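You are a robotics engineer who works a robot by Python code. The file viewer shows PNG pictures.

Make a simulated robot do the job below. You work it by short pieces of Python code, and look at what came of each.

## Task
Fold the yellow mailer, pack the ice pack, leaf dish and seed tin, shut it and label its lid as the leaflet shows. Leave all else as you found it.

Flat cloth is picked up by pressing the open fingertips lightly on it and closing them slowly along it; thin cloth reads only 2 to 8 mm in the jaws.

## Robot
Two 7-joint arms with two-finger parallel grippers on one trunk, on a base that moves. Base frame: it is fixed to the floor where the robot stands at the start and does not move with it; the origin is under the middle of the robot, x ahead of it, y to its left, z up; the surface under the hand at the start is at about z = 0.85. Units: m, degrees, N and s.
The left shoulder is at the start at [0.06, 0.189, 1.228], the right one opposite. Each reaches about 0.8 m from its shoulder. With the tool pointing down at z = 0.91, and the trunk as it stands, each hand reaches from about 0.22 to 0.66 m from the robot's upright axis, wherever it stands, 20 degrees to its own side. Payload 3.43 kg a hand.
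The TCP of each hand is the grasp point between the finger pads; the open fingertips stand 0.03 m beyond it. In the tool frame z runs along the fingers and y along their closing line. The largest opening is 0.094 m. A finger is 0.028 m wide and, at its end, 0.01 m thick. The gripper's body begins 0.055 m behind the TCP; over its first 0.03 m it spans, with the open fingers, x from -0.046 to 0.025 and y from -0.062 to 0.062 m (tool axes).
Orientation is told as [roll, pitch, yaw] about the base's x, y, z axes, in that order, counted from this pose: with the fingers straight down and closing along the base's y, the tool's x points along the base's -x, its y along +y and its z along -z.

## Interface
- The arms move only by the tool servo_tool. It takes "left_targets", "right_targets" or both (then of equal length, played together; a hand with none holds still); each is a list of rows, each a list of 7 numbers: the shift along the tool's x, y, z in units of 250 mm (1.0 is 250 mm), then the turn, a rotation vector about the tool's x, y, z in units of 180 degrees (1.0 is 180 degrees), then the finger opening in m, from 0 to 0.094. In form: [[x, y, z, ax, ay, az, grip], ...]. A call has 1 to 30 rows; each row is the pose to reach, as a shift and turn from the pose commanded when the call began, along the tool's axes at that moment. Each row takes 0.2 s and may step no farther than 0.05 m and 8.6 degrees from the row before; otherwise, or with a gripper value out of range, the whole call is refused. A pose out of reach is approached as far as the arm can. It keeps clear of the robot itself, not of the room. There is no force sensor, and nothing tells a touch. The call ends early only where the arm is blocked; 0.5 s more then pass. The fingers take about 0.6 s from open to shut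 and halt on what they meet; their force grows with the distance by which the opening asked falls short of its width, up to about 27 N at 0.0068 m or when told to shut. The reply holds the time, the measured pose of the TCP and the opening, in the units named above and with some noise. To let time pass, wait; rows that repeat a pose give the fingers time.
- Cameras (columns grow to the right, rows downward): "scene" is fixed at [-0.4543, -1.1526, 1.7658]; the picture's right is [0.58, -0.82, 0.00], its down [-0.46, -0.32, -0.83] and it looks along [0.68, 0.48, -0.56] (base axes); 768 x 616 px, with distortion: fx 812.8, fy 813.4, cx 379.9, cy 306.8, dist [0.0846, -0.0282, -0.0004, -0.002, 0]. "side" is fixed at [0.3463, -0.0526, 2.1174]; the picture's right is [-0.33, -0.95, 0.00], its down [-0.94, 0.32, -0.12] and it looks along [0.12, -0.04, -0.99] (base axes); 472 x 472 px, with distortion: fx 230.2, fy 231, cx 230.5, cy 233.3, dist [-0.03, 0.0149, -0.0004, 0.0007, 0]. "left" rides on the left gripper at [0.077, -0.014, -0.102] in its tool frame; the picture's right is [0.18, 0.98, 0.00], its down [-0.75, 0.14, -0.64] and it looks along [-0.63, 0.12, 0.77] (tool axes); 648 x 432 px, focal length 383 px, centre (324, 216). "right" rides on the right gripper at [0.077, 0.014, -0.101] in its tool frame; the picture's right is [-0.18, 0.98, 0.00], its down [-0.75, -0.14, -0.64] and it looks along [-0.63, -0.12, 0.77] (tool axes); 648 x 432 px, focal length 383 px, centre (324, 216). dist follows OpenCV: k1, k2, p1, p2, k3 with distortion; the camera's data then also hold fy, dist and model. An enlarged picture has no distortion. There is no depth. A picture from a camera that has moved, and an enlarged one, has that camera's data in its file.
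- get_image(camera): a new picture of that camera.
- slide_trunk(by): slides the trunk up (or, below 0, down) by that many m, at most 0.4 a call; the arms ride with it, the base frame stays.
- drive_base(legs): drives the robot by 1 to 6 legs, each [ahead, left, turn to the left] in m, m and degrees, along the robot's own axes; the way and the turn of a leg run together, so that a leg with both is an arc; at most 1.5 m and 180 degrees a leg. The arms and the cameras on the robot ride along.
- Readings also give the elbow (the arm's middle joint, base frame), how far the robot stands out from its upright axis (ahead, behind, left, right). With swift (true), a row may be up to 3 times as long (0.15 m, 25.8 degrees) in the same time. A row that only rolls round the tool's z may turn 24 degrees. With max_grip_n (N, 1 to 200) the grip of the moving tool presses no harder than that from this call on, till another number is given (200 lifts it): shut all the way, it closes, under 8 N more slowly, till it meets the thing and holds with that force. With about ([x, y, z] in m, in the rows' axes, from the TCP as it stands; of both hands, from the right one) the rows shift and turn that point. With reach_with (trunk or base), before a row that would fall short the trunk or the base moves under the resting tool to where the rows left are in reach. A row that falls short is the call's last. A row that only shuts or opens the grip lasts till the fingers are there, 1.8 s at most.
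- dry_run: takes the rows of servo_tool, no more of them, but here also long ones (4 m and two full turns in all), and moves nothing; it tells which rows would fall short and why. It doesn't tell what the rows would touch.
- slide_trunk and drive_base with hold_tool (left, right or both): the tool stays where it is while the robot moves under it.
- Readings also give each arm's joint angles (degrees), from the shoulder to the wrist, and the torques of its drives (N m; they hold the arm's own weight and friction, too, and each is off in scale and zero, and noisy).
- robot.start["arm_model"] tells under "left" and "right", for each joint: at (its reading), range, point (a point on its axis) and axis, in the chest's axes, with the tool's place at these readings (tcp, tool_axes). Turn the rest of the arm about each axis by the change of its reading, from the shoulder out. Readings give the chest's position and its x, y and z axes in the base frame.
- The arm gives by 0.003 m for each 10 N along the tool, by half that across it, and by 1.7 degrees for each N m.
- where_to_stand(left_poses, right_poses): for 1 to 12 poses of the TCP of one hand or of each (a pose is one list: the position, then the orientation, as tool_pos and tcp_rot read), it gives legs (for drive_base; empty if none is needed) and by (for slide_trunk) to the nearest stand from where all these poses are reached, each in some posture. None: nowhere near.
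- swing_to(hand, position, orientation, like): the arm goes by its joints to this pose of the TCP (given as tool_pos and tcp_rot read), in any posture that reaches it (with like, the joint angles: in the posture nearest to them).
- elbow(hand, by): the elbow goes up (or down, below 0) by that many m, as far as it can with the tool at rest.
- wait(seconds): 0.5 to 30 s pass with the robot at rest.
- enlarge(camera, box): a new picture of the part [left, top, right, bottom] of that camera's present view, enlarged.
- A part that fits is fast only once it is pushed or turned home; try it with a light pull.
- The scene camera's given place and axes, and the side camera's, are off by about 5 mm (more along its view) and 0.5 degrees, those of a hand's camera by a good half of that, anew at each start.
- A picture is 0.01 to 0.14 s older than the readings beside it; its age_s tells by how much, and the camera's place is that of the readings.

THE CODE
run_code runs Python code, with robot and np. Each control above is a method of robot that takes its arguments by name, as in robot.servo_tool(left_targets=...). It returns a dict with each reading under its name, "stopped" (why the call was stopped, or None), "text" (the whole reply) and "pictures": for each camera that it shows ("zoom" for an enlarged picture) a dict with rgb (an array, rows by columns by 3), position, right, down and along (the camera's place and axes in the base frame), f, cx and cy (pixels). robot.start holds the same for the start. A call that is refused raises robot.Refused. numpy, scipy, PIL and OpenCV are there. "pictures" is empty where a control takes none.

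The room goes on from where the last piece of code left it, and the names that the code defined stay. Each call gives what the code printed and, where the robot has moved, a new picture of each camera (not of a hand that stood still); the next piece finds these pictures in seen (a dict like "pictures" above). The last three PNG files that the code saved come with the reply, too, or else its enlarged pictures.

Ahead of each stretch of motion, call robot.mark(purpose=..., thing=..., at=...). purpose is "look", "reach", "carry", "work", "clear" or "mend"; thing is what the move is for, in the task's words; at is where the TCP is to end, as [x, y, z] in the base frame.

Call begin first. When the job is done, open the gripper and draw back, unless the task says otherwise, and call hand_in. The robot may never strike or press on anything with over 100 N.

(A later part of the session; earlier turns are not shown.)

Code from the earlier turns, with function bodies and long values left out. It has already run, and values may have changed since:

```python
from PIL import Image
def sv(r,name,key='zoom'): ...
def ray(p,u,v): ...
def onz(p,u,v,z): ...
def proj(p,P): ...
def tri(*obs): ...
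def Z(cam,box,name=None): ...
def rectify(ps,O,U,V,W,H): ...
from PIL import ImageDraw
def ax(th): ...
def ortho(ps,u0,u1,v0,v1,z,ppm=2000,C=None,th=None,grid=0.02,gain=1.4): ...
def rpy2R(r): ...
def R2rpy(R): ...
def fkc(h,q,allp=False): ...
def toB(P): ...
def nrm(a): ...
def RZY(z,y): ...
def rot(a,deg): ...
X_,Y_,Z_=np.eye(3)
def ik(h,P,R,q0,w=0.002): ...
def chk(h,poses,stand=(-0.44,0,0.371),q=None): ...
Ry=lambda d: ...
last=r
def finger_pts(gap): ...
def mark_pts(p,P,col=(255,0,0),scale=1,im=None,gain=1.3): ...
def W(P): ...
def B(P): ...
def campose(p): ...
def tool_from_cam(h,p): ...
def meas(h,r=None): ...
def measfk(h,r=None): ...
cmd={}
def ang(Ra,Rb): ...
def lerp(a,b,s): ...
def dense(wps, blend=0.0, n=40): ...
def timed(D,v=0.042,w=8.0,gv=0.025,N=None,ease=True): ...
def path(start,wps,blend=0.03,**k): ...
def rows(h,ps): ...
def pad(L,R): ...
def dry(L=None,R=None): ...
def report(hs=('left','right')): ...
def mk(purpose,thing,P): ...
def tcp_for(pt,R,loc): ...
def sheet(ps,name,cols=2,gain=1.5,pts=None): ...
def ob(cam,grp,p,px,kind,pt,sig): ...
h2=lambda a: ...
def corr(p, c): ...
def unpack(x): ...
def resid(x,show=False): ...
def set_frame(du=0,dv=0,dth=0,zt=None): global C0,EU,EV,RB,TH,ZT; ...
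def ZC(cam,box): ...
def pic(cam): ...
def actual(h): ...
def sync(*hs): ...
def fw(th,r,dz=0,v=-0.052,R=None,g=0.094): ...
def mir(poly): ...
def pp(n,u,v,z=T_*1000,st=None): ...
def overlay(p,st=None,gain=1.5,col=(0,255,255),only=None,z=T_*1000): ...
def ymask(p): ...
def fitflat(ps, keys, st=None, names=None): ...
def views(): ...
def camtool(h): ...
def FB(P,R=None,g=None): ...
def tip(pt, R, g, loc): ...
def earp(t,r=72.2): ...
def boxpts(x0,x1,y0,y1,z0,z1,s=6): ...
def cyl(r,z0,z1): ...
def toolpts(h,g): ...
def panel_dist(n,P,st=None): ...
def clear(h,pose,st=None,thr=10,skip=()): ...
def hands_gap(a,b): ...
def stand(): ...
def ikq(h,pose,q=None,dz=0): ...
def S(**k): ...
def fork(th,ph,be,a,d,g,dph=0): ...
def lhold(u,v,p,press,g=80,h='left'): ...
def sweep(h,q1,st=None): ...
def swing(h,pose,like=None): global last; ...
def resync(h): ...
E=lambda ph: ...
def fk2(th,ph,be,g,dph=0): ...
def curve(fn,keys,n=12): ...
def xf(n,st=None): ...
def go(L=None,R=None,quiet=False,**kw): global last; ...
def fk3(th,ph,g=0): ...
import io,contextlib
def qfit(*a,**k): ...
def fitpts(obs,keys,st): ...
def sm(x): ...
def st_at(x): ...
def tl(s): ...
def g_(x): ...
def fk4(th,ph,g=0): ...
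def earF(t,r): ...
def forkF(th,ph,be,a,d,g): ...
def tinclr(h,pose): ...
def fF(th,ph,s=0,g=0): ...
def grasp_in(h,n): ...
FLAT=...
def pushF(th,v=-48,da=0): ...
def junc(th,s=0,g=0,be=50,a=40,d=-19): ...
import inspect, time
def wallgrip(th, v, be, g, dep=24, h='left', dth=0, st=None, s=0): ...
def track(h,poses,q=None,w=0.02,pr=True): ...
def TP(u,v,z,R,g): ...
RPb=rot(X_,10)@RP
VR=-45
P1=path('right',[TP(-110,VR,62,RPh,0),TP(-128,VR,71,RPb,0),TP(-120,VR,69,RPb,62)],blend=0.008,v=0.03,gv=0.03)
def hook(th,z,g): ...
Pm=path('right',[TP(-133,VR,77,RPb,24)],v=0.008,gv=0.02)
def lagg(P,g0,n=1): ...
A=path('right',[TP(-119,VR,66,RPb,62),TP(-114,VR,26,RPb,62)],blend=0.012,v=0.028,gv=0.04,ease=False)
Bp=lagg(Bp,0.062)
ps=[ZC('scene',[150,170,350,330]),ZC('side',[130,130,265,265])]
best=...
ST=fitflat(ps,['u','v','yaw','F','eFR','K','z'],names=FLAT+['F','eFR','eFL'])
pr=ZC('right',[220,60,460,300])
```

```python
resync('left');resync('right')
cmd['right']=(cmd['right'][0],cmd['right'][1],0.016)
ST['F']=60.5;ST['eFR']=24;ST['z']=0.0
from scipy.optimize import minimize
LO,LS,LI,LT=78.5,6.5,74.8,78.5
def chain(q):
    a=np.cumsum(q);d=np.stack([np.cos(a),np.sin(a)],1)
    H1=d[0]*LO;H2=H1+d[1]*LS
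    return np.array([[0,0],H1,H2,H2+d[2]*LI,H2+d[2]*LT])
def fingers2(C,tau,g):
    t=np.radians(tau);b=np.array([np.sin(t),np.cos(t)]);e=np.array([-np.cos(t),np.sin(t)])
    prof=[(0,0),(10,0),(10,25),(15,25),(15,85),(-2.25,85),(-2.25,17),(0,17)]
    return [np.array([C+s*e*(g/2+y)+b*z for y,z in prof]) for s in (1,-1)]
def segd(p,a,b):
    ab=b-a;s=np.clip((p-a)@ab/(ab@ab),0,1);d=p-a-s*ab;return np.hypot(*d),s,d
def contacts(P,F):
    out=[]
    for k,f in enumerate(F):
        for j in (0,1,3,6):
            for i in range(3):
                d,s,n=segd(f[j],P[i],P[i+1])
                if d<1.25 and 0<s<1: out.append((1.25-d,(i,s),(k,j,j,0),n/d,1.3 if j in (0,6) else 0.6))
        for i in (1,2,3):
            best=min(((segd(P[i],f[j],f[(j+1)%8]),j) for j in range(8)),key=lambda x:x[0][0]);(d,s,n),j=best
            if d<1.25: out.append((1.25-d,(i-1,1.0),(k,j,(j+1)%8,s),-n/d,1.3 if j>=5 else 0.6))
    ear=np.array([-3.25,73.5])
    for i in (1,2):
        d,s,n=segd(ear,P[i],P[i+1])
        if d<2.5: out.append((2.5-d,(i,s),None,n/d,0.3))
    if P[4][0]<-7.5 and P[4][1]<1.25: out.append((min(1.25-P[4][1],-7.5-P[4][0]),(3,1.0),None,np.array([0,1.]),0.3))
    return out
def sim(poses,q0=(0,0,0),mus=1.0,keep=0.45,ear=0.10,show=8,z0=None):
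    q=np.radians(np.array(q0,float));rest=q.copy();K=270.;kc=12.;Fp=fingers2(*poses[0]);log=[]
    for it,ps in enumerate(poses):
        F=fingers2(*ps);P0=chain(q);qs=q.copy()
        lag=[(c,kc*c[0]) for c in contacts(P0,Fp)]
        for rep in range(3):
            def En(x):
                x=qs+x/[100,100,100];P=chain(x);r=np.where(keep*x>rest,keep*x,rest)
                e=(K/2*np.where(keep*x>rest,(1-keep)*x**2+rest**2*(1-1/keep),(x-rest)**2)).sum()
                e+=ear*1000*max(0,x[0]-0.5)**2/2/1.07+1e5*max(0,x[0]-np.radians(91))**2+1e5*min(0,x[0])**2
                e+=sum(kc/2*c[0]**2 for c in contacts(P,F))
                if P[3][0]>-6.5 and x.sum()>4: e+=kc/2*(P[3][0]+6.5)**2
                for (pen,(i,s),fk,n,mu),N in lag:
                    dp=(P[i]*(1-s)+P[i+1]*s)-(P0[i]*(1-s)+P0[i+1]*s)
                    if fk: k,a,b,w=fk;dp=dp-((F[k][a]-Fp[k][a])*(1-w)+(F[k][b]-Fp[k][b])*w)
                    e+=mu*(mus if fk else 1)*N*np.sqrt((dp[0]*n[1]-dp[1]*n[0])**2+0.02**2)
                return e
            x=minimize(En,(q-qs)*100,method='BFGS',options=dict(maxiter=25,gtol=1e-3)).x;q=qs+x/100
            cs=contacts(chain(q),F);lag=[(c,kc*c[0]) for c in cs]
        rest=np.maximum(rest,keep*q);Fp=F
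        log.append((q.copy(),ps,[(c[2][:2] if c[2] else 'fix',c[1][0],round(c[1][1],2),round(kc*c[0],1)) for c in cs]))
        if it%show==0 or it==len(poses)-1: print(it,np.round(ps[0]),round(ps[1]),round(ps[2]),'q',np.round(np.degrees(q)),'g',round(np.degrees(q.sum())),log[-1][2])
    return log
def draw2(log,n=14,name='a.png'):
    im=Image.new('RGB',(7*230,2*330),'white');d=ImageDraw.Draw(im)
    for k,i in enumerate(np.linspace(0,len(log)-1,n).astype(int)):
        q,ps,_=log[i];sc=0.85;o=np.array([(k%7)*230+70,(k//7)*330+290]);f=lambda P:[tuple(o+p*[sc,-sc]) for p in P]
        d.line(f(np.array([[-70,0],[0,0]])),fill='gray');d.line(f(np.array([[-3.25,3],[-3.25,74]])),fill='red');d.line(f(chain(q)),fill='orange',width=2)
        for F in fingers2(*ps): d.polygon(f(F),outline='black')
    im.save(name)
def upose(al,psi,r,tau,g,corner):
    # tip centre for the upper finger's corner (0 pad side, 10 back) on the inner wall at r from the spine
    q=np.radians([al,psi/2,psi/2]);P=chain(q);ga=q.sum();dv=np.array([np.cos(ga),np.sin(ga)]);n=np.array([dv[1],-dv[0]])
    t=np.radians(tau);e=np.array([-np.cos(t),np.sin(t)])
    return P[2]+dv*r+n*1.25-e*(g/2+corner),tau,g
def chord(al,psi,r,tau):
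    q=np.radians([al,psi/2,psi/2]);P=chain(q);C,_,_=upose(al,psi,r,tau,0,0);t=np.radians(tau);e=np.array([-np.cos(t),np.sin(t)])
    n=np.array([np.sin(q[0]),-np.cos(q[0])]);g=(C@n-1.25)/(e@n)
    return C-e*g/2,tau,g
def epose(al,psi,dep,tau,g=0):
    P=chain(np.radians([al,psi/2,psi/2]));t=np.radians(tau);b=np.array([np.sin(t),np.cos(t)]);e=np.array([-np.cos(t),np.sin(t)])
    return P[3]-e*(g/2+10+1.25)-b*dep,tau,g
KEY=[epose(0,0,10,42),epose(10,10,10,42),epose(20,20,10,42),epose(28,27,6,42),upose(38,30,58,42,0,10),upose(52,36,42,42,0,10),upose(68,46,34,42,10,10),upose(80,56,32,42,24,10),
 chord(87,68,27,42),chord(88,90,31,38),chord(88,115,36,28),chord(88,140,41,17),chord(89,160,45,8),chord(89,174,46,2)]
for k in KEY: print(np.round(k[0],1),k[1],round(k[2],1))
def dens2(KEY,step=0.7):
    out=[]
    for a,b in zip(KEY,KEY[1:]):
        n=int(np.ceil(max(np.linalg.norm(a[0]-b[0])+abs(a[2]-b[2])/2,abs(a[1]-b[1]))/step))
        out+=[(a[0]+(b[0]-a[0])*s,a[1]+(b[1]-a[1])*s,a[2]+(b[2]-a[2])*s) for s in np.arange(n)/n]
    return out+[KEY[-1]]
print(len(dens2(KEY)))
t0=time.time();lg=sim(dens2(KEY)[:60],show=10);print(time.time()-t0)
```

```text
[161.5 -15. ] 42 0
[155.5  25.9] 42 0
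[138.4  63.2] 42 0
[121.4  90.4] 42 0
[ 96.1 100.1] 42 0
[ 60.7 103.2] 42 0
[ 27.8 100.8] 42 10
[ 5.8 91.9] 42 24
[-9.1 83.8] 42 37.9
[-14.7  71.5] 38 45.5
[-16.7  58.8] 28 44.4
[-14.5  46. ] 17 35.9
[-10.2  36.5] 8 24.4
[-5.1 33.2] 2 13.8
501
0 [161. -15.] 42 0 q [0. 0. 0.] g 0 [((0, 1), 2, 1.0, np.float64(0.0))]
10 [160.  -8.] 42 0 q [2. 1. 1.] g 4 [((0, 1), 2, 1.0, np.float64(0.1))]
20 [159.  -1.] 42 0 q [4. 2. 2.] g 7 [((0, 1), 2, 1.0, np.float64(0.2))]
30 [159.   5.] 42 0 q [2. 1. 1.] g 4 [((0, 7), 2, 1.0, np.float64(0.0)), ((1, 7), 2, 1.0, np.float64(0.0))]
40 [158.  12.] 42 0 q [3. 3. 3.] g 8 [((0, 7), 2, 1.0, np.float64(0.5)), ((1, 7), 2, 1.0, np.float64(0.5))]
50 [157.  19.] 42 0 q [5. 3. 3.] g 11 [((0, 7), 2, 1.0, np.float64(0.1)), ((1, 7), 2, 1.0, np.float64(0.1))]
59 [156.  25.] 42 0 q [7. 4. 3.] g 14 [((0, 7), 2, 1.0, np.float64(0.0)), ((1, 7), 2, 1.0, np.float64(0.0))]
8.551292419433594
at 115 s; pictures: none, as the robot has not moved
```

```python
import math
def contacts(P,F):
    out=[];Pl=P.tolist()
    seg=[]
    for i in range(3):
        ax_,az=Pl[i];dx,dz=Pl[i+1][0]-ax_,Pl[i+1][1]-az;L=math.hypot(dx,dz);seg.append((ax_,az,dx/L,dz/L,L))
    for k,f in enumerate(F):
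        fl=f.tolist()
        for j in (0,1,3,6):
            for i,(ax_,az,dx,dz,L) in enumerate(seg):
                px,pz=fl[j][0]-ax_,fl[j][1]-az;s=(px*dx+pz*dz)/L;d=px*dz-pz*dx
                if 0<s<1 and -6<d<1.25: out.append((1.25-d,(i,s),(k,j,j,0),(dz,-dx),1.3 if j in (0,6) else 0.6))
        for i in (1,2,3):
            x,z=Pl[i];best=None;ins=False
            for j in range(8):
                (a,b),(c,d_)=fl[j],fl[(j+1)%8];ex,ez=c-a,d_-b;s=min(1,max(0,((x-a)*ex+(z-b)*ez)/(ex*ex+ez*ez)));nx,nz=x-a-s*ex,z-b-s*ez;dd=math.hypot(nx,nz)+1e-9
                if best is None or dd<best[0]: best=(dd,j,s,nx/dd,nz/dd)
                if (b>z)!=(d_>z) and x<ex*(z-b)/ez+a: ins=not ins
            dd,j,s,nx,nz=best
            if ins: dd=-dd
            if dd<1.25 and (0<s<1 or i==3): out.append((1.25-dd,(i-1,1.0),(k,j,(j+1)%8,s),(nx,nz),1.3 if j>=5 else 0.6))
    for i in (1,2):
        ax_,az,dx,dz,L=seg[i];px,pz=-3.25-ax_,73.5-az;s=(px*dx+pz*dz)/L;d=-(px*dz-pz*dx)
        if 0<s<1 and -3<d<2.5: out.append((2.5-d,(i,s),None,(dz,-dx),0.3))
    if Pl[4][0]<-7.5 and Pl[4][1]<1.25: out.append((min(1.25-Pl[4][1],-7.5-Pl[4][0]),(3,1.0),None,(0,1.),0.3))
    return out
t0=time.time();lg=sim(dens2(KEY,0.9),show=14);print(time.time()-t0);draw2(lg)
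```

```text
0 [161. -15.] 42 0 q [0. 0. 0.] g 0 []
14 [160.  -3.] 42 0 q [3. 2. 2.] g 7 [((0, 1), 2, 1.0, 0.2)]
28 [158.  10.] 42 0 q [6. 3. 3.] g 13 [((0, 1), 2, 1.0, 0.1)]
42 [156.  22.] 42 0 q [9. 5. 4.] g 18 [((0, 1), 2, 1.0, 0.1)]
56 [152.  34.] 42 0 q [12.  7.  7.] g 25 [((0, 1), 2, 1.0, 0.3)]
70 [147.  45.] 42 0 q [15.  8.  8.] g 31 [((0, 1), 2, 1.0, 0.3)]
84 [141.  57.] 42 0 q [19.  9.  8.] g 36 [((0, 1), 2, 1.0, 0.3)]
98 [136.  68.] 42 0 q [22. 11. 10.] g 42 [((0, 1), 2, 1.0, 0.3)]
112 [129.  78.] 42 0 q [25. 12. 11.] g 48 [((0, 1), 2, 1.0, 0.4)]
126 [122.  89.] 42 0 q [29. 13. 12.] g 53 [((0, 1), 2, 0.9, 0.4)]
140 [112.  94.] 42 0 q [28. 18. 17.] g 64 [((0, 1), 2, 0.89, 0.7)]
154 [100.  99.] 42 0 q [30. 22. 20.] g 72 [((0, 1), 2, 0.86, 0.8)]
168 [ 88. 101.] 42 0 q [30. 27. 25.] g 82 [((0, 1), 2, 0.84, 1.0)]
182 [ 76. 102.] 42 0 q [31. 32. 30.] g 93 [((0, 1), 2, 0.83, 1.2)]
196 [ 63. 103.] 42 0 q [33. 36. 33.] g 102 [((0, 1), 2, 0.82, 1.4)]
210 [ 52. 103.] 42 3 q [36. 39. 36.] g 111 [((0, 1), 2, 0.82, 1.5)]
224 [ 42. 102.] 42 6 q [40. 41. 38.] g 120 [((0, 1), 2, 0.81, 1.6)]
238 [ 31. 101.] 42 9 q [45. 43. 40.] g 127 [((0, 1), 2, 0.81, 1.7)]
252 [21. 98.] 42 14 q [49. 45. 41.] g 135 [((0, 1), 2, 0.81, 1.7)]
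266 [13. 95.] 42 20 q [51. 53. 43.] g 147 [((1, 1), 2, 0.33, 4.5)]
280 [ 4. 91.] 42 26 q [53. 62. 49.] g 165 [((1, 1), 2, 0.33, 5.2)]
294 [-4. 87.] 42 33 q [54. 82. 36.] g 173 [((1, 1), 2, 0.33, 43.8), ('fix', 2, 0.59, 23.0)]
308 [-10.  81.] 41 39 q [57. 81. 40.] g 177 [((1, 0), 2, 0.44, 57.3), ('fix', 2, 0.55, 44.2)]
322 [-14.  73.] 38 45 q [57. 85. 58.] g 200 [((1, 0), 2, 0.48, 4.2)]
336 [-16.  61.] 30 45 q [49. 86. 63.] g 199 [((1, 0), 2, 0.61, 3.6)]
350 [-15.  52.] 22 40 q [47. 88. 67.] g 201 [((1, 0), 2, 0.66, 4.6)]
364 [-13.  43.] 14 33 q [48. 91. 69.] g 208 [((1, 0), 2, 0.68, 6.6)]
378 [-10.  36.] 8 24 q [49. 93. 71.] g 213 [((1, 0), 2, 0.71, 9.4)]
390 [-5. 33.] 2 14 q [49. 94. 71.] g 214 [((1, 0), 2, 0.72, 18.1)]
13.913273096084595
at 115 s; pictures: a.png
```

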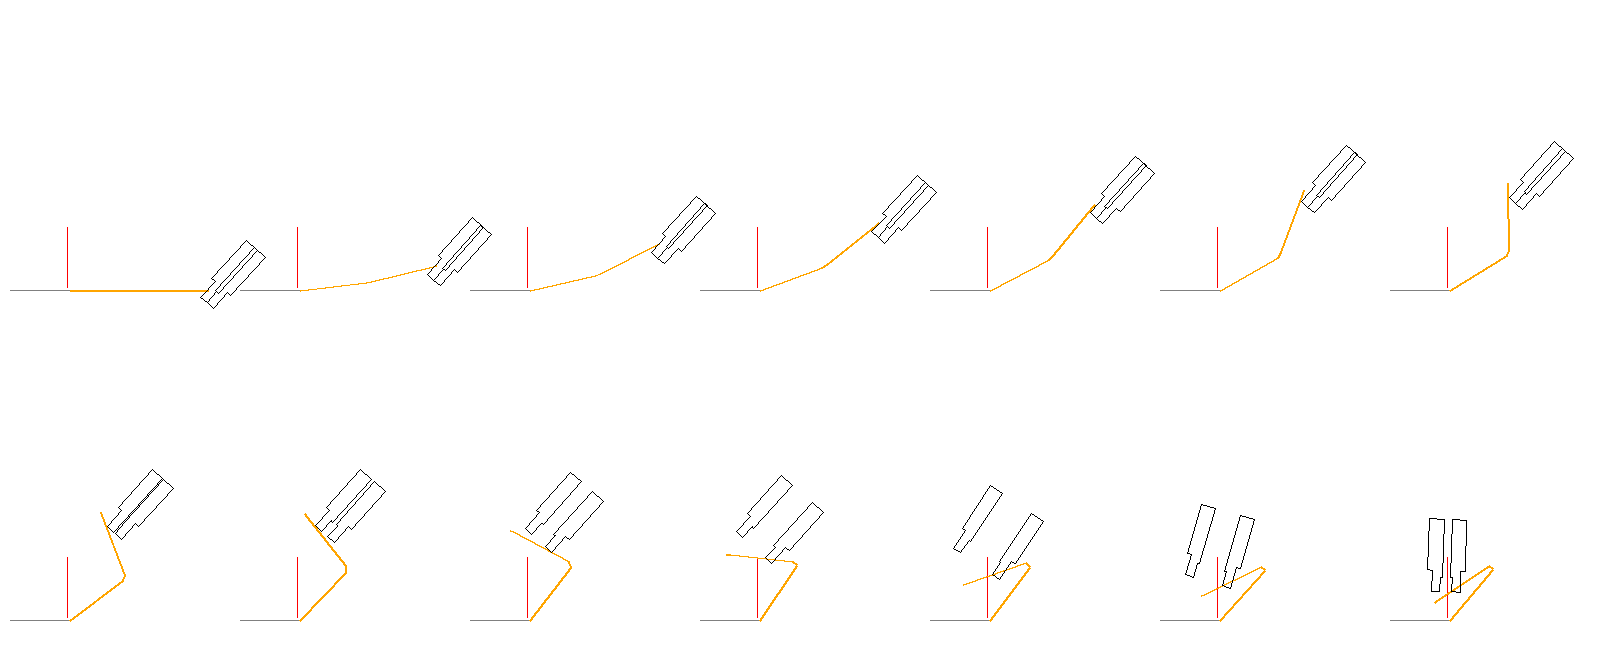

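```python
def cpose(x,z,tau,g,corner=10):
    t=np.radians(tau);e=np.array([-np.cos(t),np.sin(t)]);return np.array([x,z],float)-e*(g/2+corner),tau,g
KEY=[epose(0,0,10,42),epose(10,10,10,42),epose(20,20,9,42),epose(27,25,3,42),cpose(95,86,42,0),cpose(70,76,42,0),cpose(45,76,42,4),cpose(20,84,42,16),cpose(0,91,42,26),cpose(-16,97,42,32),
 chord(87,70,26,42),chord(87,90,31,38),chord(88,115,36,28),chord(88,140,41,17),chord(89,160,45,8),chord(89,174,46,2)]
for k in KEY: print(np.round(k[0],1),k[1],round(k[2],1))
lg=sim(dens2(KEY,0.9),show=14);draw2(lg[100:])
```

```text
[161.5 -15. ] 42 0
[155.5  25.9] 42 0
[139.  64.] 42 0
[127.4  89. ] 42 0
[102.4  79.3] 42 0
[77.4 69.3] 42 0
[53.9 68. ] 42 4
[33.4 72. ] 42 16
[17.1 75.6] 42 26
[ 3.3 79.6] 42 32
[-8.9 82.7] 42 37.3
[-13.4  72.2] 38 45.0
[-16.7  58.8] 28 44.4
[-14.5  46. ] 17 35.9
[-10.2  36.5] 8 24.4
[-5.1 33.2] 2 13.8
0 [161. -15.] 42 0 q [0. 0. 0.] g 0 []
14 [160.  -3.] 42 0 q [3. 2. 2.] g 7 [((0, 1), 2, 1.0, 0.2)]
28 [158.  10.] 42 0 q [6. 3. 3.] g 13 [((0, 1), 2, 1.0, 0.1)]
42 [156.  22.] 42 0 q [9. 5. 4.] g 18 [((0, 1), 2, 1.0, 0.1)]
56 [152.  34.] 42 0 q [12.  7.  6.] g 25 [((0, 1), 2, 1.0, 0.3)]
70 [147.  45.] 42 0 q [15.  8.  8.] g 31 [((0, 1), 2, 1.0, 0.3)]
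84 [142.  57.] 42 0 q [18.  9.  8.] g 36 [((0, 1), 2, 1.0, 0.3)]
98 [137.  68.] 42 0 q [21. 10. 10.] g 42 [((0, 1), 2, 1.0, 0.3)]
112 [132.  79.] 42 0 q [25. 12. 11.] g 47 [((0, 1), 2, 1.0, 0.4)]
126 [126.  88.] 42 0 q [26. 15. 14.] g 54 [((0, 1), 2, 0.95, 0.5)]
140 [114.  84.] 42 0 q [27. 16. 15.] g 59 [((0, 1), 2, 0.8, 0.7)]
154 [102.  79.] 42 0 q [30. 18. 16.] g 63 [((0, 1), 2, 0.64, 0.9)]
168 [91. 75.] 42 0 q [33. 19. 17.] g 69 [((0, 1), 2, 0.48, 1.2)]
182 [79. 70.] 42 0 q [39. 20. 17.] g 76 [((0, 1), 2, 0.31, 1.8)]
196 [68. 69.] 42 2 q [47. 20. 15.] g 81 [((0, 1), 2, 0.18, 2.7)]
210 [56. 68.] 42 4 q [56. 16. 11.] g 83 [((0, 1), 2, 0.07, 3.2)]
224 [46. 69.] 42 8 q [65. 15.  9.] g 89 [((0, 1), 2, 0.02, 3.8)]
238 [37. 71.] 42 14 q [73. 14.  8.] g 95 [((0, 1), 2, 0.01, 2.9)]
252 [28. 73.] 42 20 q [80. 15.  9.] g 105 [((0, 1), 2, 0.03, 2.9)]
266 [18. 75.] 42 25 q [86. 18. 12.] g 116 [((0, 1), 2, 0.08, 3.0)]
280 [ 9. 78.] 42 30 q [90. 23. 16.] g 129 [((0, 1), 2, 0.16, 3.0)]
294 [-1. 81.] 42 34 q [91. 32. 18.] g 141 [((0, 0), 2, 0.16, 4.0)]
308 [-10.  81.] 41 39 q [91. 37. 26.] g 154 [((0, 0), 2, 0.28, 3.2)]
322 [-13.  72.] 38 45 q [91. 49. 35.] g 174 [((0, 0), 2, 0.33, 3.6)]
336 [-16.  60.] 29 44 q [91. 63. 47.] g 201 [((0, 0), 2, 0.4, 4.0)]
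350 [-15.  51.] 21 39 q [88. 73. 57.] g 218 [((0, 0), 2, 0.51, 3.9), ((1, 0), 0, 0.56, 0.4)]
364 [-13.  43.] 14 32 q [88. 81. 65.] g 234 [((0, 0), 2, 0.56, 4.0), ((1, 0), 0, 0.5, 3.6)]
378 [-9. 36.] 7 23 q [89. 88. 73.] g 250 [((0, 0), 2, 0.59, 4.3), ((1, 0), 0, 0.44, 0.2), ((1, 6), 0, 0.66, 5.6)]
389 [-5. 33.] 2 14 q [ 90. 100.  73.] g 263 [((0, 0), 2, 0.59, 8.7), ((0, 6), 2, 0.36, 17.4), ((1, 6), 0, 0.64, 16.6), ((1, 5), 0, 1.0, 6.7), ('fix', 3, 1.0, 20.6)]
at 115 s; pictures: a.png
```

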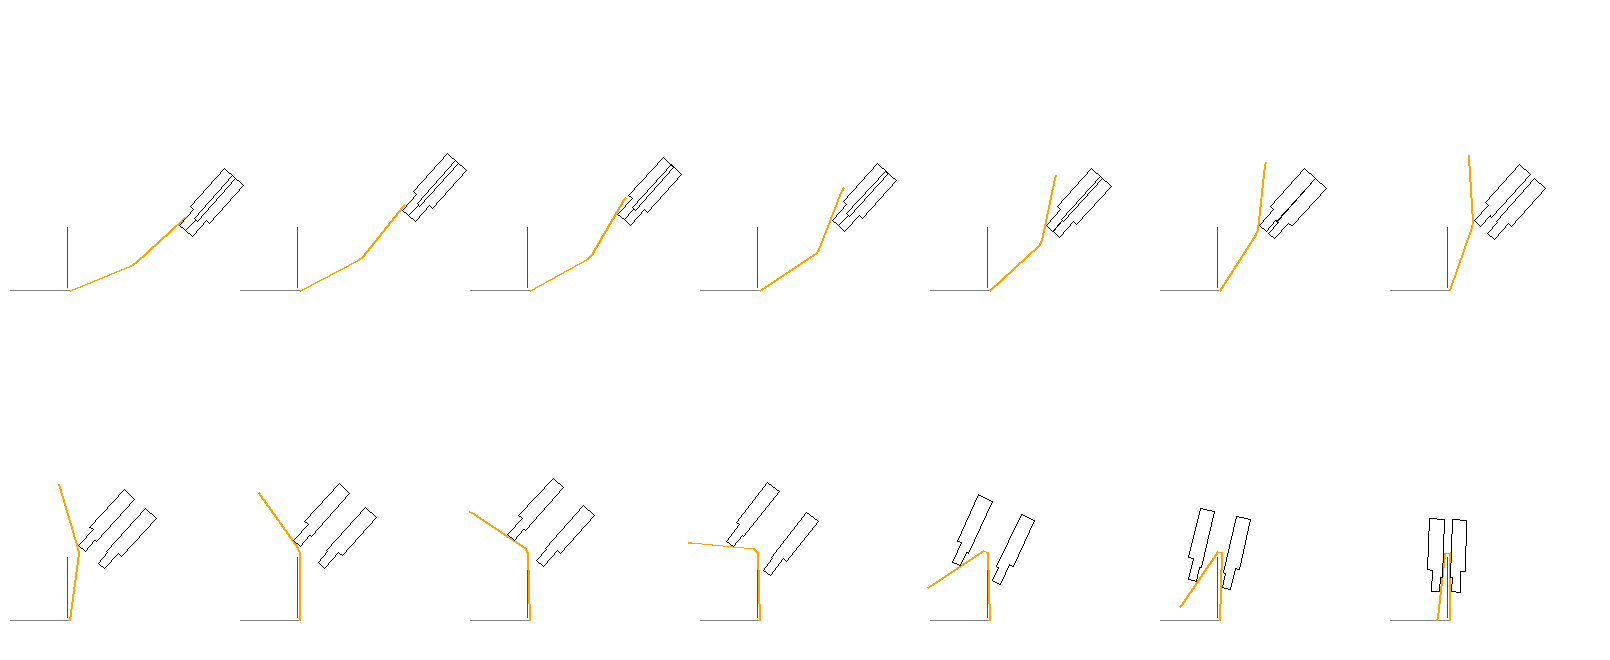

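```python
KEY=[epose(0,0,10,42),epose(10,10,10,42),epose(19,19,8,42),cpose(119,86,42,0),cpose(96,84,42,0),cpose(70,77,42,0),cpose(45,78,42,8),cpose(20,85,42,20),cpose(-2,93,42,28),
 chord(87,66,22,42),chord(87,90,30,38),chord(88,115,37,28),chord(88,140,43,17),chord(89,160,46,8),chord(89,174,44,2)]
for k in KEY: print(np.round(k[0],1),k[1],round(k[2],1))
D=dens2(KEY,1.1)
for mus,off in ((1,(0,0)),(0.35,(0,0)),(0.6,(3,3)),(0.6,(-3,-3)),(0.6,(3,-3))):
    with contextlib.redirect_stdout(io.StringIO()):
        lg=sim([(c+off,t,g) for c,t,g in D],mus=mus,show=999)
    print(mus,off)
    for i in np.linspace(100,len(lg)-1,12).astype(int): print('   ',np.round(lg[i][1][0]),np.round(np.degrees(lg[i][0])),[(c[0],c[3]) for c in lg[i][2]])
```

```text
[161.5 -15. ] 42 0
[155.5  25.9] 42 0
[141.9  61.2] 42 0
[126.4  79.3] 42 0
[103.4  77.3] 42 0
[77.4 70.3] 42 0
[55.4 68.6] 42 8
[34.9 71.6] 42 20
[15.8 76.9] 42 28
[-6.5 84.6] 42 31.4
[-12.9  72.6] 38 43.8
[-17.1  58.2] 28 45.4
[-15.2  44.3] 17 37.2
[-10.4  35.5] 8 24.7
[-4.9 35.2] 2 13.6
1 (0, 0)
    [121.  79.] [25. 15. 13.] [((0, 1), 0.6)]
    [100.  76.] [30. 17. 15.] [((0, 1), 0.9)]
    [81. 71.] [38. 21. 17.] [((0, 1), 1.8)]
    [62. 69.] [43. 38. 30.] [((0, 1), 4.2)]
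    [46. 70.] [53. 51. 36.] [((0, 0), 5.3), ((0, 1), 2.6)]
    [30. 73.] [66. 57. 35.] [((0, 0), 10.6)]
    [12. 78.] [81. 42. 26.] [((0, 0), 5.4)]
    [-6. 84.] [87. 39. 25.] [((0, 0), 1.9)]
    [-13.  73.] [91. 49. 33.] [((0, 0), 3.2)]
    [-17.  55.] [91. 68. 52.] [((0, 0), 4.0)]
    [-13.  41.] [88. 81. 66.] [((0, 0), 3.9), ((1, 0), 4.0)]
    [-5. 35.] [90. 78. 98.] [((0, 6), 9.2), ((1, 6), 13.6), ((1, 5), 3.0)]
0.35 (0, 0)
    [121.  79.] [26. 13. 12.] [((0, 1), 0.5)]
    [100.  76.] [32. 15. 14.] [((0, 1), 0.8)]
    [81. 71.] [40. 16. 13.] [((0, 1), 1.4)]
    [62. 69.] [53. 14. 11.] [((0, 1), 2.2)]
    [46. 70.] [67. 13.  8.] [((0, 1), 3.1)]
    [30. 73.] [80. 14.  9.] [((0, 1), 3.3)]
    [12. 78.] [86. 28. 19.] [((0, 1), 3.7)]
    [-6. 84.] [91. 31. 21.] [((0, 0), 3.4)]
    [-13.  73.] [87. 49. 39.] [((0, 0), 3.5), ((1, 0), 0.9)]
    [-17.  55.] [87. 65. 56.] [((0, 0), 3.8), ((1, 0), 4.0)]
    [-13.  41.] [87. 78. 70.] [((0, 0), 4.1), ((1, 0), 8.2)]
    [-5. 35.] [90. 82. 94.] [((0, 6), 10.0), ((1, 6), 13.4), ((1, 5), 2.7), ('fix', 1.0)]
0.6 (3, 3)
    [124.  82.] [25. 14. 13.] [((0, 1), 0.5)]
    [103.  79.] [31. 16. 14.] [((0, 1), 0.8)]
    [84. 74.] [38. 18. 15.] [((0, 1), 1.3)]
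    [65. 72.] [50. 18. 14.] [((0, 1), 2.3)]
    [49. 73.] [64. 18. 12.] [((0, 1), 3.3)]
    [33. 76.] [77. 17. 11.] [((0, 1), 2.9)]
    [15. 81.] [82. 29. 21.] [((0, 1), 3.1)]
    [-3. 87.] [85. 34. 26.] [((0, 0), 2.6)]
    [-10.  76.] [90. 44. 33.] [((0, 0), 3.7)]
    [-14.  58.] [84. 65. 54.] [((0, 0), 3.7), ((1, 0), 1.4)]
    [-10.  44.] [86. 73. 75.] [((0, 0), 6.1), ('fix', 8.1)]
    [-2. 38.] [88. 78. 99.] [((0, 6), 14.8), ((0, 5), 0.2), ('fix', 17.1)]
0.6 (-3, -3)
    [118.  76.] [26. 14. 12.] [((0, 1), 0.6)]
    [97. 73.] [32. 16. 14.] [((0, 1), 0.9)]
    [78. 68.] [41. 16. 13.] [((0, 1), 1.6)]
    [59. 66.] [55. 13.  9.] [((0, 1), 2.6)]
    [43. 67.] [69. 11.  7.] [((0, 1), 3.2)]
    [27. 70.] [82. 12.  7.] [((0, 1), 3.4)]
    [ 9. 75.] [91. 24. 14.] [((0, 1), 4.1)]
    [-9. 81.] [91. 38. 25.] [((0, 0), 3.9)]
    [-16.  70.] [91. 51. 38.] [((0, 0), 3.8)]
    [-20.  52.] [91. 67. 55.] [((0, 0), 3.8), ((1, 0), 6.2)]
    [-16.  38.] [91. 79. 68.] [((0, 0), 3.9), ((1, 0), 14.6)]
    [-8. 32.] [92. 80. 93.] [((0, 6), 8.5), ((1, 0), 18.0), ((1, 6), 32.2), ((1, 5), 10.0), ('fix', 0.4)]
0.6 (3, -3)
    [124.  76.] [25. 13. 12.] [((0, 1), 0.5)]
    [103.  73.] [30. 16. 14.] [((0, 1), 0.7), ((0, 3), 0.1)]
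    [84. 68.] [38. 16. 14.] [((0, 1), 1.3)]
    [65. 66.] [51. 15. 11.] [((0, 1), 2.3)]
    [49. 67.] [65. 12.  8.] [((0, 1), 3.2)]
    [33. 70.] [78. 13.  7.] [((0, 1), 3.1)]
    [15. 75.] [89. 19. 12.] [((0, 1), 3.4)]
    [-3. 81.] [91. 33. 20.] [((0, 0), 4.3)]
    [-10.  70.] [91. 52. 37.] [((0, 0), 4.8)]
    [-14.  52.] [83. 69. 58.] [((0, 0), 3.6), ((1, 0), 2.4)]
    [-10.  38.] [87. 79. 74.] [((0, 0), 4.9), ('fix', 5.3)]
    [-2. 32.] [88. 81. 97.] [((0, 6), 11.9), ((0, 5), 4.3), ('fix', 17.8)]
at 115 s; pictures: none, as the robot has not moved
```

```python
KEY=[epose(0,0,10,44),epose(10,10,10,44),epose(18,18,8,44),cpose(121,82,44,0),cpose(100,78,44,0),cpose(80,66,44,0),cpose(61,59,44,0),cpose(42,65,44,6),cpose(20,79,43,18),cpose(-1,93,42,28),
 chord(87,66,22,42),chord(87,90,30,38),chord(88,115,37,28),chord(88,140,43,17),chord(89,160,46,8),chord(89,174,44,2)]
D=dens2(KEY,1.1)
for mus,off in ((1,(0,0)),(1.3,(0,0)),(1,(0,4)),(1,(0,-4)),(0.35,(2,0))):
    with contextlib.redirect_stdout(io.StringIO()):
        lg=sim([(c+off,t,g) for c,t,g in D],mus=mus,show=999)
    print(mus,off)
    for i in np.linspace(100,len(lg)-1,14).astype(int): print('   ',np.round(lg[i][1][0]),np.round(np.degrees(lg[i][0])),[(c[0],c[1],c[3]) for c in lg[i][2]])
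```

```text
1 (0, 0)
    [119.  73.] [25. 14. 13.] [((0, 1), 2, 0.6)]
    [103.  68.] [29. 15. 14.] [((0, 1), 2, 0.8)]
    [87. 59.] [34. 15. 12.] [((0, 1), 2, 1.3)]
    [70. 53.] [43. 11.  8.] [((0, 1), 2, 2.0)]
    [55. 55.] [55.  8.  7.] []
    [42. 61.] [68.  7.  7.] []
    [29. 69.] [80. 11.  7.] [((0, 1), 1, 3.2)]
    [18. 76.] [87. 18. 12.] [((0, 1), 2, 3.0)]
    [ 1. 82.] [90. 29. 20.] [((0, 0), 2, 2.1), ((0, 1), 2, 1.4)]
    [-10.  79.] [91. 41. 28.] [((0, 0), 2, 3.7)]
    [-15.  66.] [91. 58. 41.] [((0, 0), 2, 4.0)]
    [-16.  51.] [88. 72. 56.] [((0, 0), 2, 3.8), ((1, 0), 0, 0.3)]
    [-12.  39.] [88. 83. 68.] [((0, 0), 2, 4.0), ((1, 0), 0, 5.0)]
    [-5. 35.] [90. 78. 98.] [((0, 6), 2, 9.2), ((1, 6), 0, 13.6), ((1, 5), 0, 3.0)]
1.3 (0, 0)
    [119.  73.] [24. 15. 13.] [((0, 1), 2, 0.6)]
    [103.  68.] [28. 16. 14.] [((0, 1), 2, 0.9)]
    [87. 59.] [34. 15. 13.] [((0, 1), 2, 1.5)]
    [70. 53.] [43. 11.  8.] [((0, 1), 2, 2.2)]
    [55. 55.] [55.  8.  7.] []
    [42. 61.] [68.  7.  7.] []
    [29. 69.] [80. 11.  7.] [((0, 1), 1, 3.1)]
    [18. 76.] [87. 17. 12.] [((0, 1), 2, 2.8)]
    [ 1. 82.] [91. 26. 19.] [((0, 1), 2, 2.3)]
    [-10.  79.] [91. 42. 27.] [((0, 0), 2, 3.6)]
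    [-15.  66.] [91. 59. 40.] [((0, 0), 2, 3.9)]
    [-16.  51.] [91. 74. 54.] [((0, 0), 2, 4.0)]
    [-12.  39.] [88. 85. 66.] [((0, 0), 2, 3.9), ((1, 0), 0, 3.3)]
    [-5. 35.] [90. 78. 97.] [((0, 6), 2, 9.1), ((1, 6), 0, 13.5), ((1, 5), 0, 3.0)]
1 (0, 4)
    [119.  77.] [25. 15. 13.] [((0, 1), 2, 0.6)]
    [103.  72.] [30. 16. 14.] [((0, 1), 2, 0.8)]
    [87. 63.] [35. 15. 13.] [((0, 1), 2, 1.3)]
    [70. 57.] [44. 12.  8.] [((0, 1), 2, 2.0)]
    [55. 59.] [56.  9.  6.] [((0, 1), 1, 2.6)]
    [42. 65.] [69.  9.  6.] [((0, 1), 1, 2.8)]
    [29. 73.] [79. 13.  8.] [((0, 1), 2, 2.9)]
    [18. 80.] [84. 22. 14.] [((0, 1), 2, 2.8)]
    [ 1. 86.] [86. 31. 22.] [((0, 0), 2, 2.4), ((0, 1), 2, 0.6)]
    [-10.  83.] [90. 36. 27.] [((0, 0), 2, 3.1)]
    [-15.  70.] [91. 53. 38.] [((0, 0), 2, 3.7)]
    [-16.  55.] [91. 70. 53.] [((0, 0), 2, 4.2)]
    [-12.  43.] [88. 83. 66.] [((0, 0), 2, 4.2), ((1, 0), 0, 4.1)]
    [-5. 39.] [90. 76. 98.] [((0, 6), 2, 10.7), ((1, 6), 0, 13.4), ((1, 5), 0, 4.3)]
1 (0, -4)
    [119.  69.] [25. 13. 12.] [((0, 1), 2, 0.6)]
    [103.  64.] [27. 16. 14.] [((0, 1), 2, 0.7), ((0, 3), 2, 0.1)]
    [87. 55.] [33. 14. 12.] [((0, 1), 2, 1.3)]
    [70. 49.] [42. 10.  8.] [((0, 1), 1, 1.4), ((0, 1), 1, 0.3)]
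    [55. 51.] [53.  8.  8.] [((0, 1), 0, 2.4)]
    [42. 57.] [67.  8.  8.] [((0, 1), 0, 3.2)]
    [29. 65.] [80.  9.  8.] [((0, 1), 1, 3.4)]
    [18. 72.] [89. 15. 10.] [((0, 1), 2, 3.2)]
    [ 1. 78.] [91. 35. 16.] [((0, 0), 2, 6.1)]
    [-10.  75.] [91. 48. 31.] [((0, 0), 2, 4.5)]
    [-15.  62.] [91. 62. 45.] [((0, 0), 2, 4.2)]
    [-16.  47.] [87. 74. 59.] [((0, 0), 2, 3.7), ((1, 0), 0, 1.1)]
    [-12.  35.] [87. 84. 69.] [((0, 0), 2, 3.8), ((1, 0), 0, 5.5), ((1, 6), 0, 0.3)]
    [-5. 31.] [90. 79. 97.] [((0, 6), 2, 8.0), ((1, 6), 0, 13.9), ((1, 5), 0, 2.0)]
0.35 (2, 0)
    [121.  73.] [26. 13. 11.] [((0, 1), 2, 0.5)]
    [105.  68.] [28. 15. 14.] [((0, 1), 2, 0.1), ((0, 3), 2, 0.4)]
    [89. 59.] [34. 13. 11.] [((0, 1), 2, 1.0)]
    [72. 53.] [42. 11.  8.] [((0, 1), 2, 1.6)]
    [57. 55.] [54.  8.  7.] [((0, 1), 1, 2.3)]
    [44. 61.] [67.  8.  7.] [((0, 1), 1, 2.9)]
    [31. 69.] [79. 11.  7.] [((0, 1), 1, 3.3)]
    [20. 76.] [85. 20. 13.] [((0, 1), 2, 3.5)]
    [ 3. 82.] [88. 30. 20.] [((0, 0), 2, 2.2), ((0, 1), 2, 1.3)]
    [-8. 79.] [91. 39. 28.] [((0, 0), 2, 4.1)]
    [-13.  66.] [85. 57. 47.] [((0, 0), 2, 3.7), ((1, 0), 0, 1.8)]
    [-14.  51.] [85. 69. 61.] [((0, 0), 2, 3.8), ((1, 0), 0, 4.7)]
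    [-10.  39.] [87. 76. 77.] [((0, 0), 2, 5.5), ('fix', 2, 6.9)]
    [-3. 35.] [89. 79. 98.] [((0, 6), 2, 11.5), ((1, 6), 0, 4.0), ((1, 5), 0, 0.7), ('fix', 2, 10.1)]
at 115 s; pictures: none, as the robot has not moved
```

```python
def Rl(tau,yw=0,fw=0,s=1): return rot(Y_,-fw)@rot(X_,-s*tau)@Ry(yw)
def BF(st,pt,R,g,loc=(0,0,30)):
    Rf,t=xf('floor',st);return (Rf@((np.array(pt,float)-R@np.array(loc,float))/1000)+t,Rf@R,g/1000)
VH=124.5
def sidep(st,k,u,s=1,stR=None):
    C,tau,g=k;Rf,t=xf('floor',st);R=xf('floor',dict(st,pitch=0,roll=0))[0]@Rl(tau,0,0,s)
    P=Rf@np.array([u,s*(VH+C[0]),C[1]+1.25])/1000+t
    return (P-R[:,2]*0.03,R,g/1000)
def pitched(st,h):
    # front hinge lifted by h mm, staying over the same spot; back edge on the table
    a=np.arcsin(h/160.6);s=dict(st);y=np.radians(st['yaw']);du=-80.3*(1-np.cos(a))
    s.update(u=st['u']+du*np.cos(y),v=st['v']+du*np.sin(y),z=h/2,pitch=np.degrees(a),F=st['F']-np.degrees(a));return s
def leftwps(st):
    return [BF(st,*a) for a in [((-30,95,92),Rl(8,-80),0),((-100,172,92),Rl(16,-65),0),((-110,178,52),Rl(20,-60),0),((-57,174,52),Rl(22,-50),0),((-30,137,52),Rl(24,-42),0),((-36,92,52),Rl(24,-35),0),((-46,79,52),Rl(24,-32),0),
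      ((0,112,62),Rl(28,-24),0),((100,200,82),Rl(38,-8,8),0),((138,188,45),Rl(40,0,12),0),((70,180,45),Rl(40,0,10),0),((38,138,48),Rl(40,0,6),0),((44,92,45),Rl(40,0,4),0),((0,130,100),Rl(40),0),((-25,300,60),Rl(44),0)]]
for cand in ((-3,-25,13),(12,-25,13),(0,-30,8)):
    st=S(u=cand[0],v=cand[1],yaw=cand[2],F=83);sp=pitched(st,45)
    ws=leftwps(st)+[sidep(sp,k,-25) for k in KEY[:4]]+[sidep(st,k,-25) for k in KEY[4:]]
    o=track('left',ws,pr=False);print(cand)
    for (q,e),p in zip(o,ws): print('  ',np.round(q).astype(int),round(e,1),'wrist',np.round((p[0]-p[1][:,2]*0.205)*1000))
```

```text
(-3, -25, 13)
   [-17   9  65  82  19  22 -68] 0.0 wrist [-61.  93. 325.]
   [  -2  -17   85   95   53   20 -101] 0.0 wrist [-154.  183.  318.]
   [   3  -12   94   88   72   21 -121] 0.0 wrist [-168.  202.  273.]
   [   6    3   82   83   67   24 -108] 0.0 wrist [-117.  217.  270.]
   [  1  11  75  79  70  25 -97] 0.0 wrist [-85. 195. 267.]
   [ -8  13  73  79  76  23 -88] 0.0 wrist [-80. 150. 267.]
   [-11  12  74  79  80  22 -85] 0.0 wrist [-87. 135. 267.]
   [  0  19  66  78  71  29 -79] 0.0 wrist [-53. 192. 269.]
   [ 20  33  55  67  63  44 -73] 0.0 wrist [ -8. 328. 265.]
   [ 19  46  51  57  69  45 -69] 0.0 wrist [ 19. 328. 221.]
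   [ 19  34  62  67  76  42 -79] 0.0 wrist [-40. 306. 222.]
   [ 12  30  65  71  81  41 -77] 0.0 wrist [-49. 261. 227.]
   [  5  33  62  69  83  39 -71] 0.0 wrist [-27. 219. 225.]
   [ 11  19  61  85  75  42 -68] 0.0 wrist [-66. 249. 280.]
   [ 43  33  57  77  50  51 -76] 0.0 wrist [-132.  421.  229.]
   [ 42  40  60  72  55  48 -81] 0.0 wrist [-134.  405.  185.]
   [ 40  33  58  77  54  50 -77] 0.0 wrist [-122.  402.  225.]
   [ 37  28  57  81  54  51 -73] 0.0 wrist [-110.  393.  255.]
   [ 35  25  57  83  56  51 -71] 0.0 wrist [-102.  379.  272.]
   [ 32  26  62  82  62  48 -78] 0.0 wrist [-116.  354.  241.]
   [ 29  27  64  81  67  47 -79] 0.0 wrist [-112.  335.  229.]
   [ 25  28  65  80  71  46 -80] 0.0 wrist [-107.  316.  222.]
   [ 22  26  66  81  74  46 -80] 0.0 wrist [-104.  300.  226.]
   [ 18  23  66  83  77  44 -79] 0.0 wrist [-99. 280. 239.]
   [ 14  20  66  85  79  43 -77] 0.0 wrist [-95. 260. 253.]
   [  9  18  66  86  82  42 -75] 0.0 wrist [-89. 238. 261.]
   [  6  19  66  85  84  38 -74] 0.0 wrist [-85. 219. 259.]
   [ -2  20  62  87  83  27 -66] 0.0 wrist [-76. 181. 267.]
   [ -9  26  52  92  78  16 -55] 0.0 wrist [-67. 143. 270.]
   [-14  39  31 104  68   8 -42] 0.0 wrist [-60. 112. 269.]
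   [-17  55   1 120  33   3  -4] 0.2 wrist [-56.  94. 271.]
(12, -25, 13)
   [-16  12  63  79  18  23 -67] 0.0 wrist [-46.  93. 325.]
   [ -2 -17  88  90  46  22 -94] 0.0 wrist [-139.  183.  318.]
   [   3  -11   94   84   67   22 -115] 0.0 wrist [-153.  202.  273.]
   [   6    4   83   78   62   25 -102] 0.0 wrist [-102.  217.  270.]
   [  1  12  76  74  64  26 -91] 0.0 wrist [-70. 195. 267.]
   [ -7  14  73  75  70  24 -81] 0.0 wrist [-65. 150. 267.]
   [-10  14  74  75  73  23 -79] 0.0 wrist [-72. 135. 267.]
   [  0  20  67  73  66  30 -73] 0.0 wrist [-38. 192. 269.]
   [ 20  34  56  61  61  45 -69] 0.0 wrist [  7. 328. 265.]
   [ 19  48  51  52  66  46 -65] 0.0 wrist [ 34. 328. 221.]
   [ 18  35  63  62  73  43 -75] 0.0 wrist [-25. 306. 222.]
   [ 12  31  65  66  78  41 -72] 0.0 wrist [-34. 261. 227.]
   [  5  34  62  64  79  40 -66] 0.0 wrist [-12. 219. 225.]
   [ 10  19  62  80  72  42 -63] 0.0 wrist [-51. 249. 280.]
   [ 42  33  59  72  50  53 -73] 0.0 wrist [-117.  421.  229.]
   [ 40  40  61  67  54  50 -77] 0.0 wrist [-119.  405.  185.]
   [ 38  33  60  72  53  51 -73] 0.0 wrist [-107.  402.  225.]
   [ 36  28  59  76  54  53 -70] 0.0 wrist [-95. 393. 255.]
   [ 33  25  59  78  55  53 -68] 0.0 wrist [-87. 379. 272.]
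   [ 31  26  64  78  61  49 -74] 0.0 wrist [-101.  354.  241.]
   [ 27  27  65  76  65  48 -75] 0.0 wrist [-97. 335. 229.]
   [ 24  28  67  75  69  47 -76] 0.0 wrist [-92. 316. 222.]
   [ 21  26  67  76  72  46 -76] 0.0 wrist [-89. 300. 226.]
   [ 17  23  68  78  74  45 -74] 0.0 wrist [-84. 280. 239.]
   [ 13  20  67  80  76  44 -72] 0.0 wrist [-80. 260. 253.]
   [  9  19  67  81  79  43 -71] 0.0 wrist [-74. 238. 261.]
   [  5  19  67  81  81  38 -69] 0.0 wrist [-70. 219. 259.]
   [ -2  21  63  83  78  28 -60] 0.0 wrist [-61. 181. 267.]
   [ -8  28  51  89  70  17 -47] 0.0 wrist [-52. 143. 270.]
   [-13  41  29 102  55   9 -28] 0.0 wrist [-45. 112. 269.]
   [-16  49  15 108  14   7  15] 0.1 wrist [-41.  94. 271.]
(0, -30, 8)
   [-17  11  64  79  18  24 -72] 0.0 wrist [-47.  92. 325.]
   [  0 -16  87  88  42  24 -97] 0.0 wrist [-132.  191.  318.]
   [   5  -10   94   82   58   24 -113] 0.0 wrist [-145.  211.  273.]
   [   6    5   83   75   55   27 -100] 0.0 wrist [-93. 222. 270.]
   [  1  12  77  71  57  29 -89] 0.0 wrist [-62. 196. 267.]
   [ -7  14  76  72  63  26 -79] 0.0 wrist [-62. 151. 267.]
   [-10  12  77  73  66  25 -77] 0.0 wrist [-70. 136. 267.]
   [  0  20  69  70  60  33 -71] 0.0 wrist [-31. 190. 269.]
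   [ 18  36  56  56  56  49 -66] 0.0 wrist [ 26. 322. 265.]
   [ 17  50  50  47  61  49 -62] 0.0 wrist [ 52. 320. 221.]
   [ 17  37  62  57  67  45 -71] 0.0 wrist [ -8. 303. 222.]
   [ 11  32  66  62  71  43 -69] 0.0 wrist [-21. 259. 227.]
   [  4  35  63  61  73  42 -63] 0.0 wrist [ -3. 215. 225.]
   [ 10  20  64  76  66  45 -60] 0.0 wrist [-39. 248. 280.]
   [ 39  41  48  75  47  54 -73] 0.0 wrist [-89. 425. 229.]
   [ 38  47  50  71  51  51 -77] 0.0 wrist [-93. 410. 185.]
   [ 36  40  49  75  50  53 -73] 0.0 wrist [-81. 406. 225.]
   [ 34  35  48  79  51  54 -70] 0.0 wrist [-71. 396. 255.]
   [ 31  32  48  81  52  54 -68] 0.0 wrist [-64. 381. 272.]
   [ 29  33  53  81  58  50 -74] 0.0 wrist [-80. 358. 241.]
   [ 26  34  55  80  62  48 -76] 0.0 wrist [-77. 338. 229.]
   [ 23  35  56  79  66  47 -77] 0.0 wrist [-74. 319. 222.]
   [ 20  33  57  80  68  47 -77] 0.0 wrist [-72. 302. 226.]
   [ 17  30  57  83  71  45 -76] 0.0 wrist [-69. 282. 239.]
   [ 13  27  57  85  73  44 -74] 0.0 wrist [-66. 262. 253.]
   [  9  25  58  86  76  44 -73] 0.0 wrist [-63. 239. 261.]
   [  6  25  58  85  78  39 -72] 0.0 wrist [-60. 220. 259.]
   [ -1  26  55  88  77  28 -64] 0.0 wrist [-55. 182. 267.]
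   [ -8  31  45  93  70  17 -52] 0.0 wrist [-50. 143. 270.]
   [-13  43  26 103  55   9 -33] 0.0 wrist [-45. 112. 269.]
   [-16  50  12 111  16   7   8] 0.1 wrist [-43.  93. 271.]
at 115 s; pictures: none, as the robot has not moved
```

```python
stT=S(u=3,v=-25,yaw=13,F=83)
Pr,Rr,_=cmd['right'];tipR=Pr+Rr[:,2]*0.03
RT=BF(stT,(-89,-41,53),RPb,0)
Rrows=[(Pr+[0.002,0,0.003],Rr,0.016),(Pr+[0.005,0,0.007],Rr,0.0125),(Pr+[0.007,-0.001,0.0095],Rr,0.009),(Pr+[0.007,-0.004,0.0095],Rr,0.0)]
Rrows+=path(Rrows[-1],[RT],v=0.011)
w=leftwps(stT)
Pl,Rl0,_=cmd['left']
Lrows=path('left',[(Pl+[-0.005,0.005,0.045],Rl0,0.03),w[0],w[1]],blend=0.03,v=0.032,N=len(Rrows))
print(len(Rrows),len(Lrows),np.round(RT[0]-Pr,4))
L_,R_,n=pad(Lrows,Rrows)
for i in range(n):
    s=min(1,max(0,(i-2)/5));st=S(u=15.5+(3-15.5)*min(1,i/3),v=22.8-47.8*s,yaw=14,F=min(83,60+8*i))
    print(i,round(hands_gap(L_[i],R_[i])),clear('left',L_[i],st,thr=12))
print(robot.dry_run(left_targets=rows('left',L_),right_targets=rows('right',R_))['text'])
```

```text
9 9 [ 0.0059 -0.0381  0.009 ]
0 29 []
1 32 []
2 34 []
3 41 []
4 60 []
5 88 []
6 117 []
7 146 []
8 158 []
every row is in reach
at 115 s; pictures: scene, side
```

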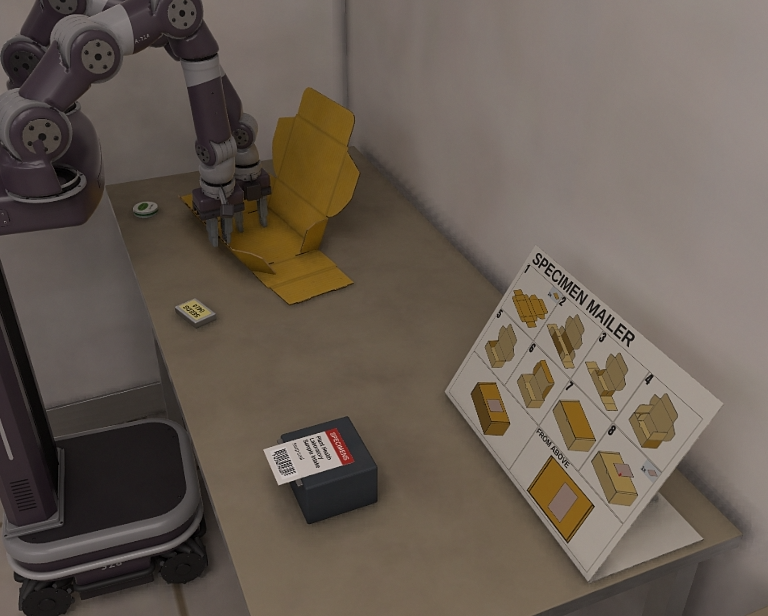

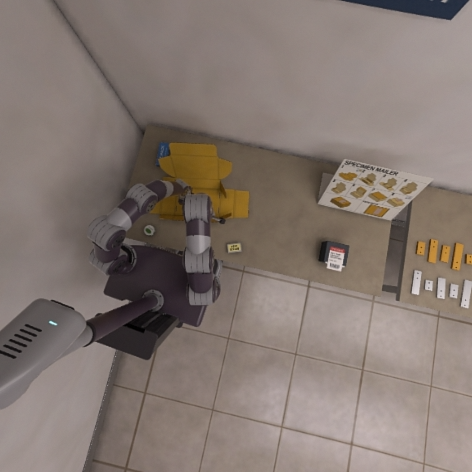

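```python
mk('work','yellow mailer front wall',RT[0])
go(L=Lrows,R=Rrows)
ST=dict(stT)
ps=[ZC('scene',[150,170,350,330]),ZC('side',[130,130,265,265])]
ST=fitflat(ps,['u','v','yaw','K'],names=FLAT)
overlay(ps[0]).save('a.png');overlay(pic('right')).save('b.png');overlay(pic('left')).save('c.png')
print(grasp_in('right','floor'))
```

```text
t 116.8 chest [-435.6   -0.9  389.7]
left cmd [-135.   128.2  120.8] err [0.6 1.1 1.2] rot [-0.1  0.1 -0.1] gap 0.0002 q [-1.2, -13.9, 82.4, 95.6, 53.5, 19.6, -102.4] tq [-0.31, -7.51, -8.28, -2.61, -0.09, 0.26, -0.19]
right cmd [-73.3 -90.   82.5] err [ 0.1 -0.1  2. ] rot [ 0.2 -0.3 -0.1] gap 0.0041 q [-11.5, 44.1, 15.4, 117.2, -107.7, -10.6, 16.7] tq [0.6, -10.71, -6.44, 0.05, -0.24, 0.12, 0.27]
fit {'u': -1.7, 'v': -22.9, 'yaw': 13.7, 'K': 66.5} inliers 416 of 828
(array([-86.8525, -42.4039,  54.5413]), array([[-0.0109, -0.9999,  0.0073],
       [-0.984 ,  0.0121,  0.1775],
       [-0.1776, -0.0052, -0.9841]]))
at 117 s; pictures: scene, right, left, side, a.png, b.png, c.png
```

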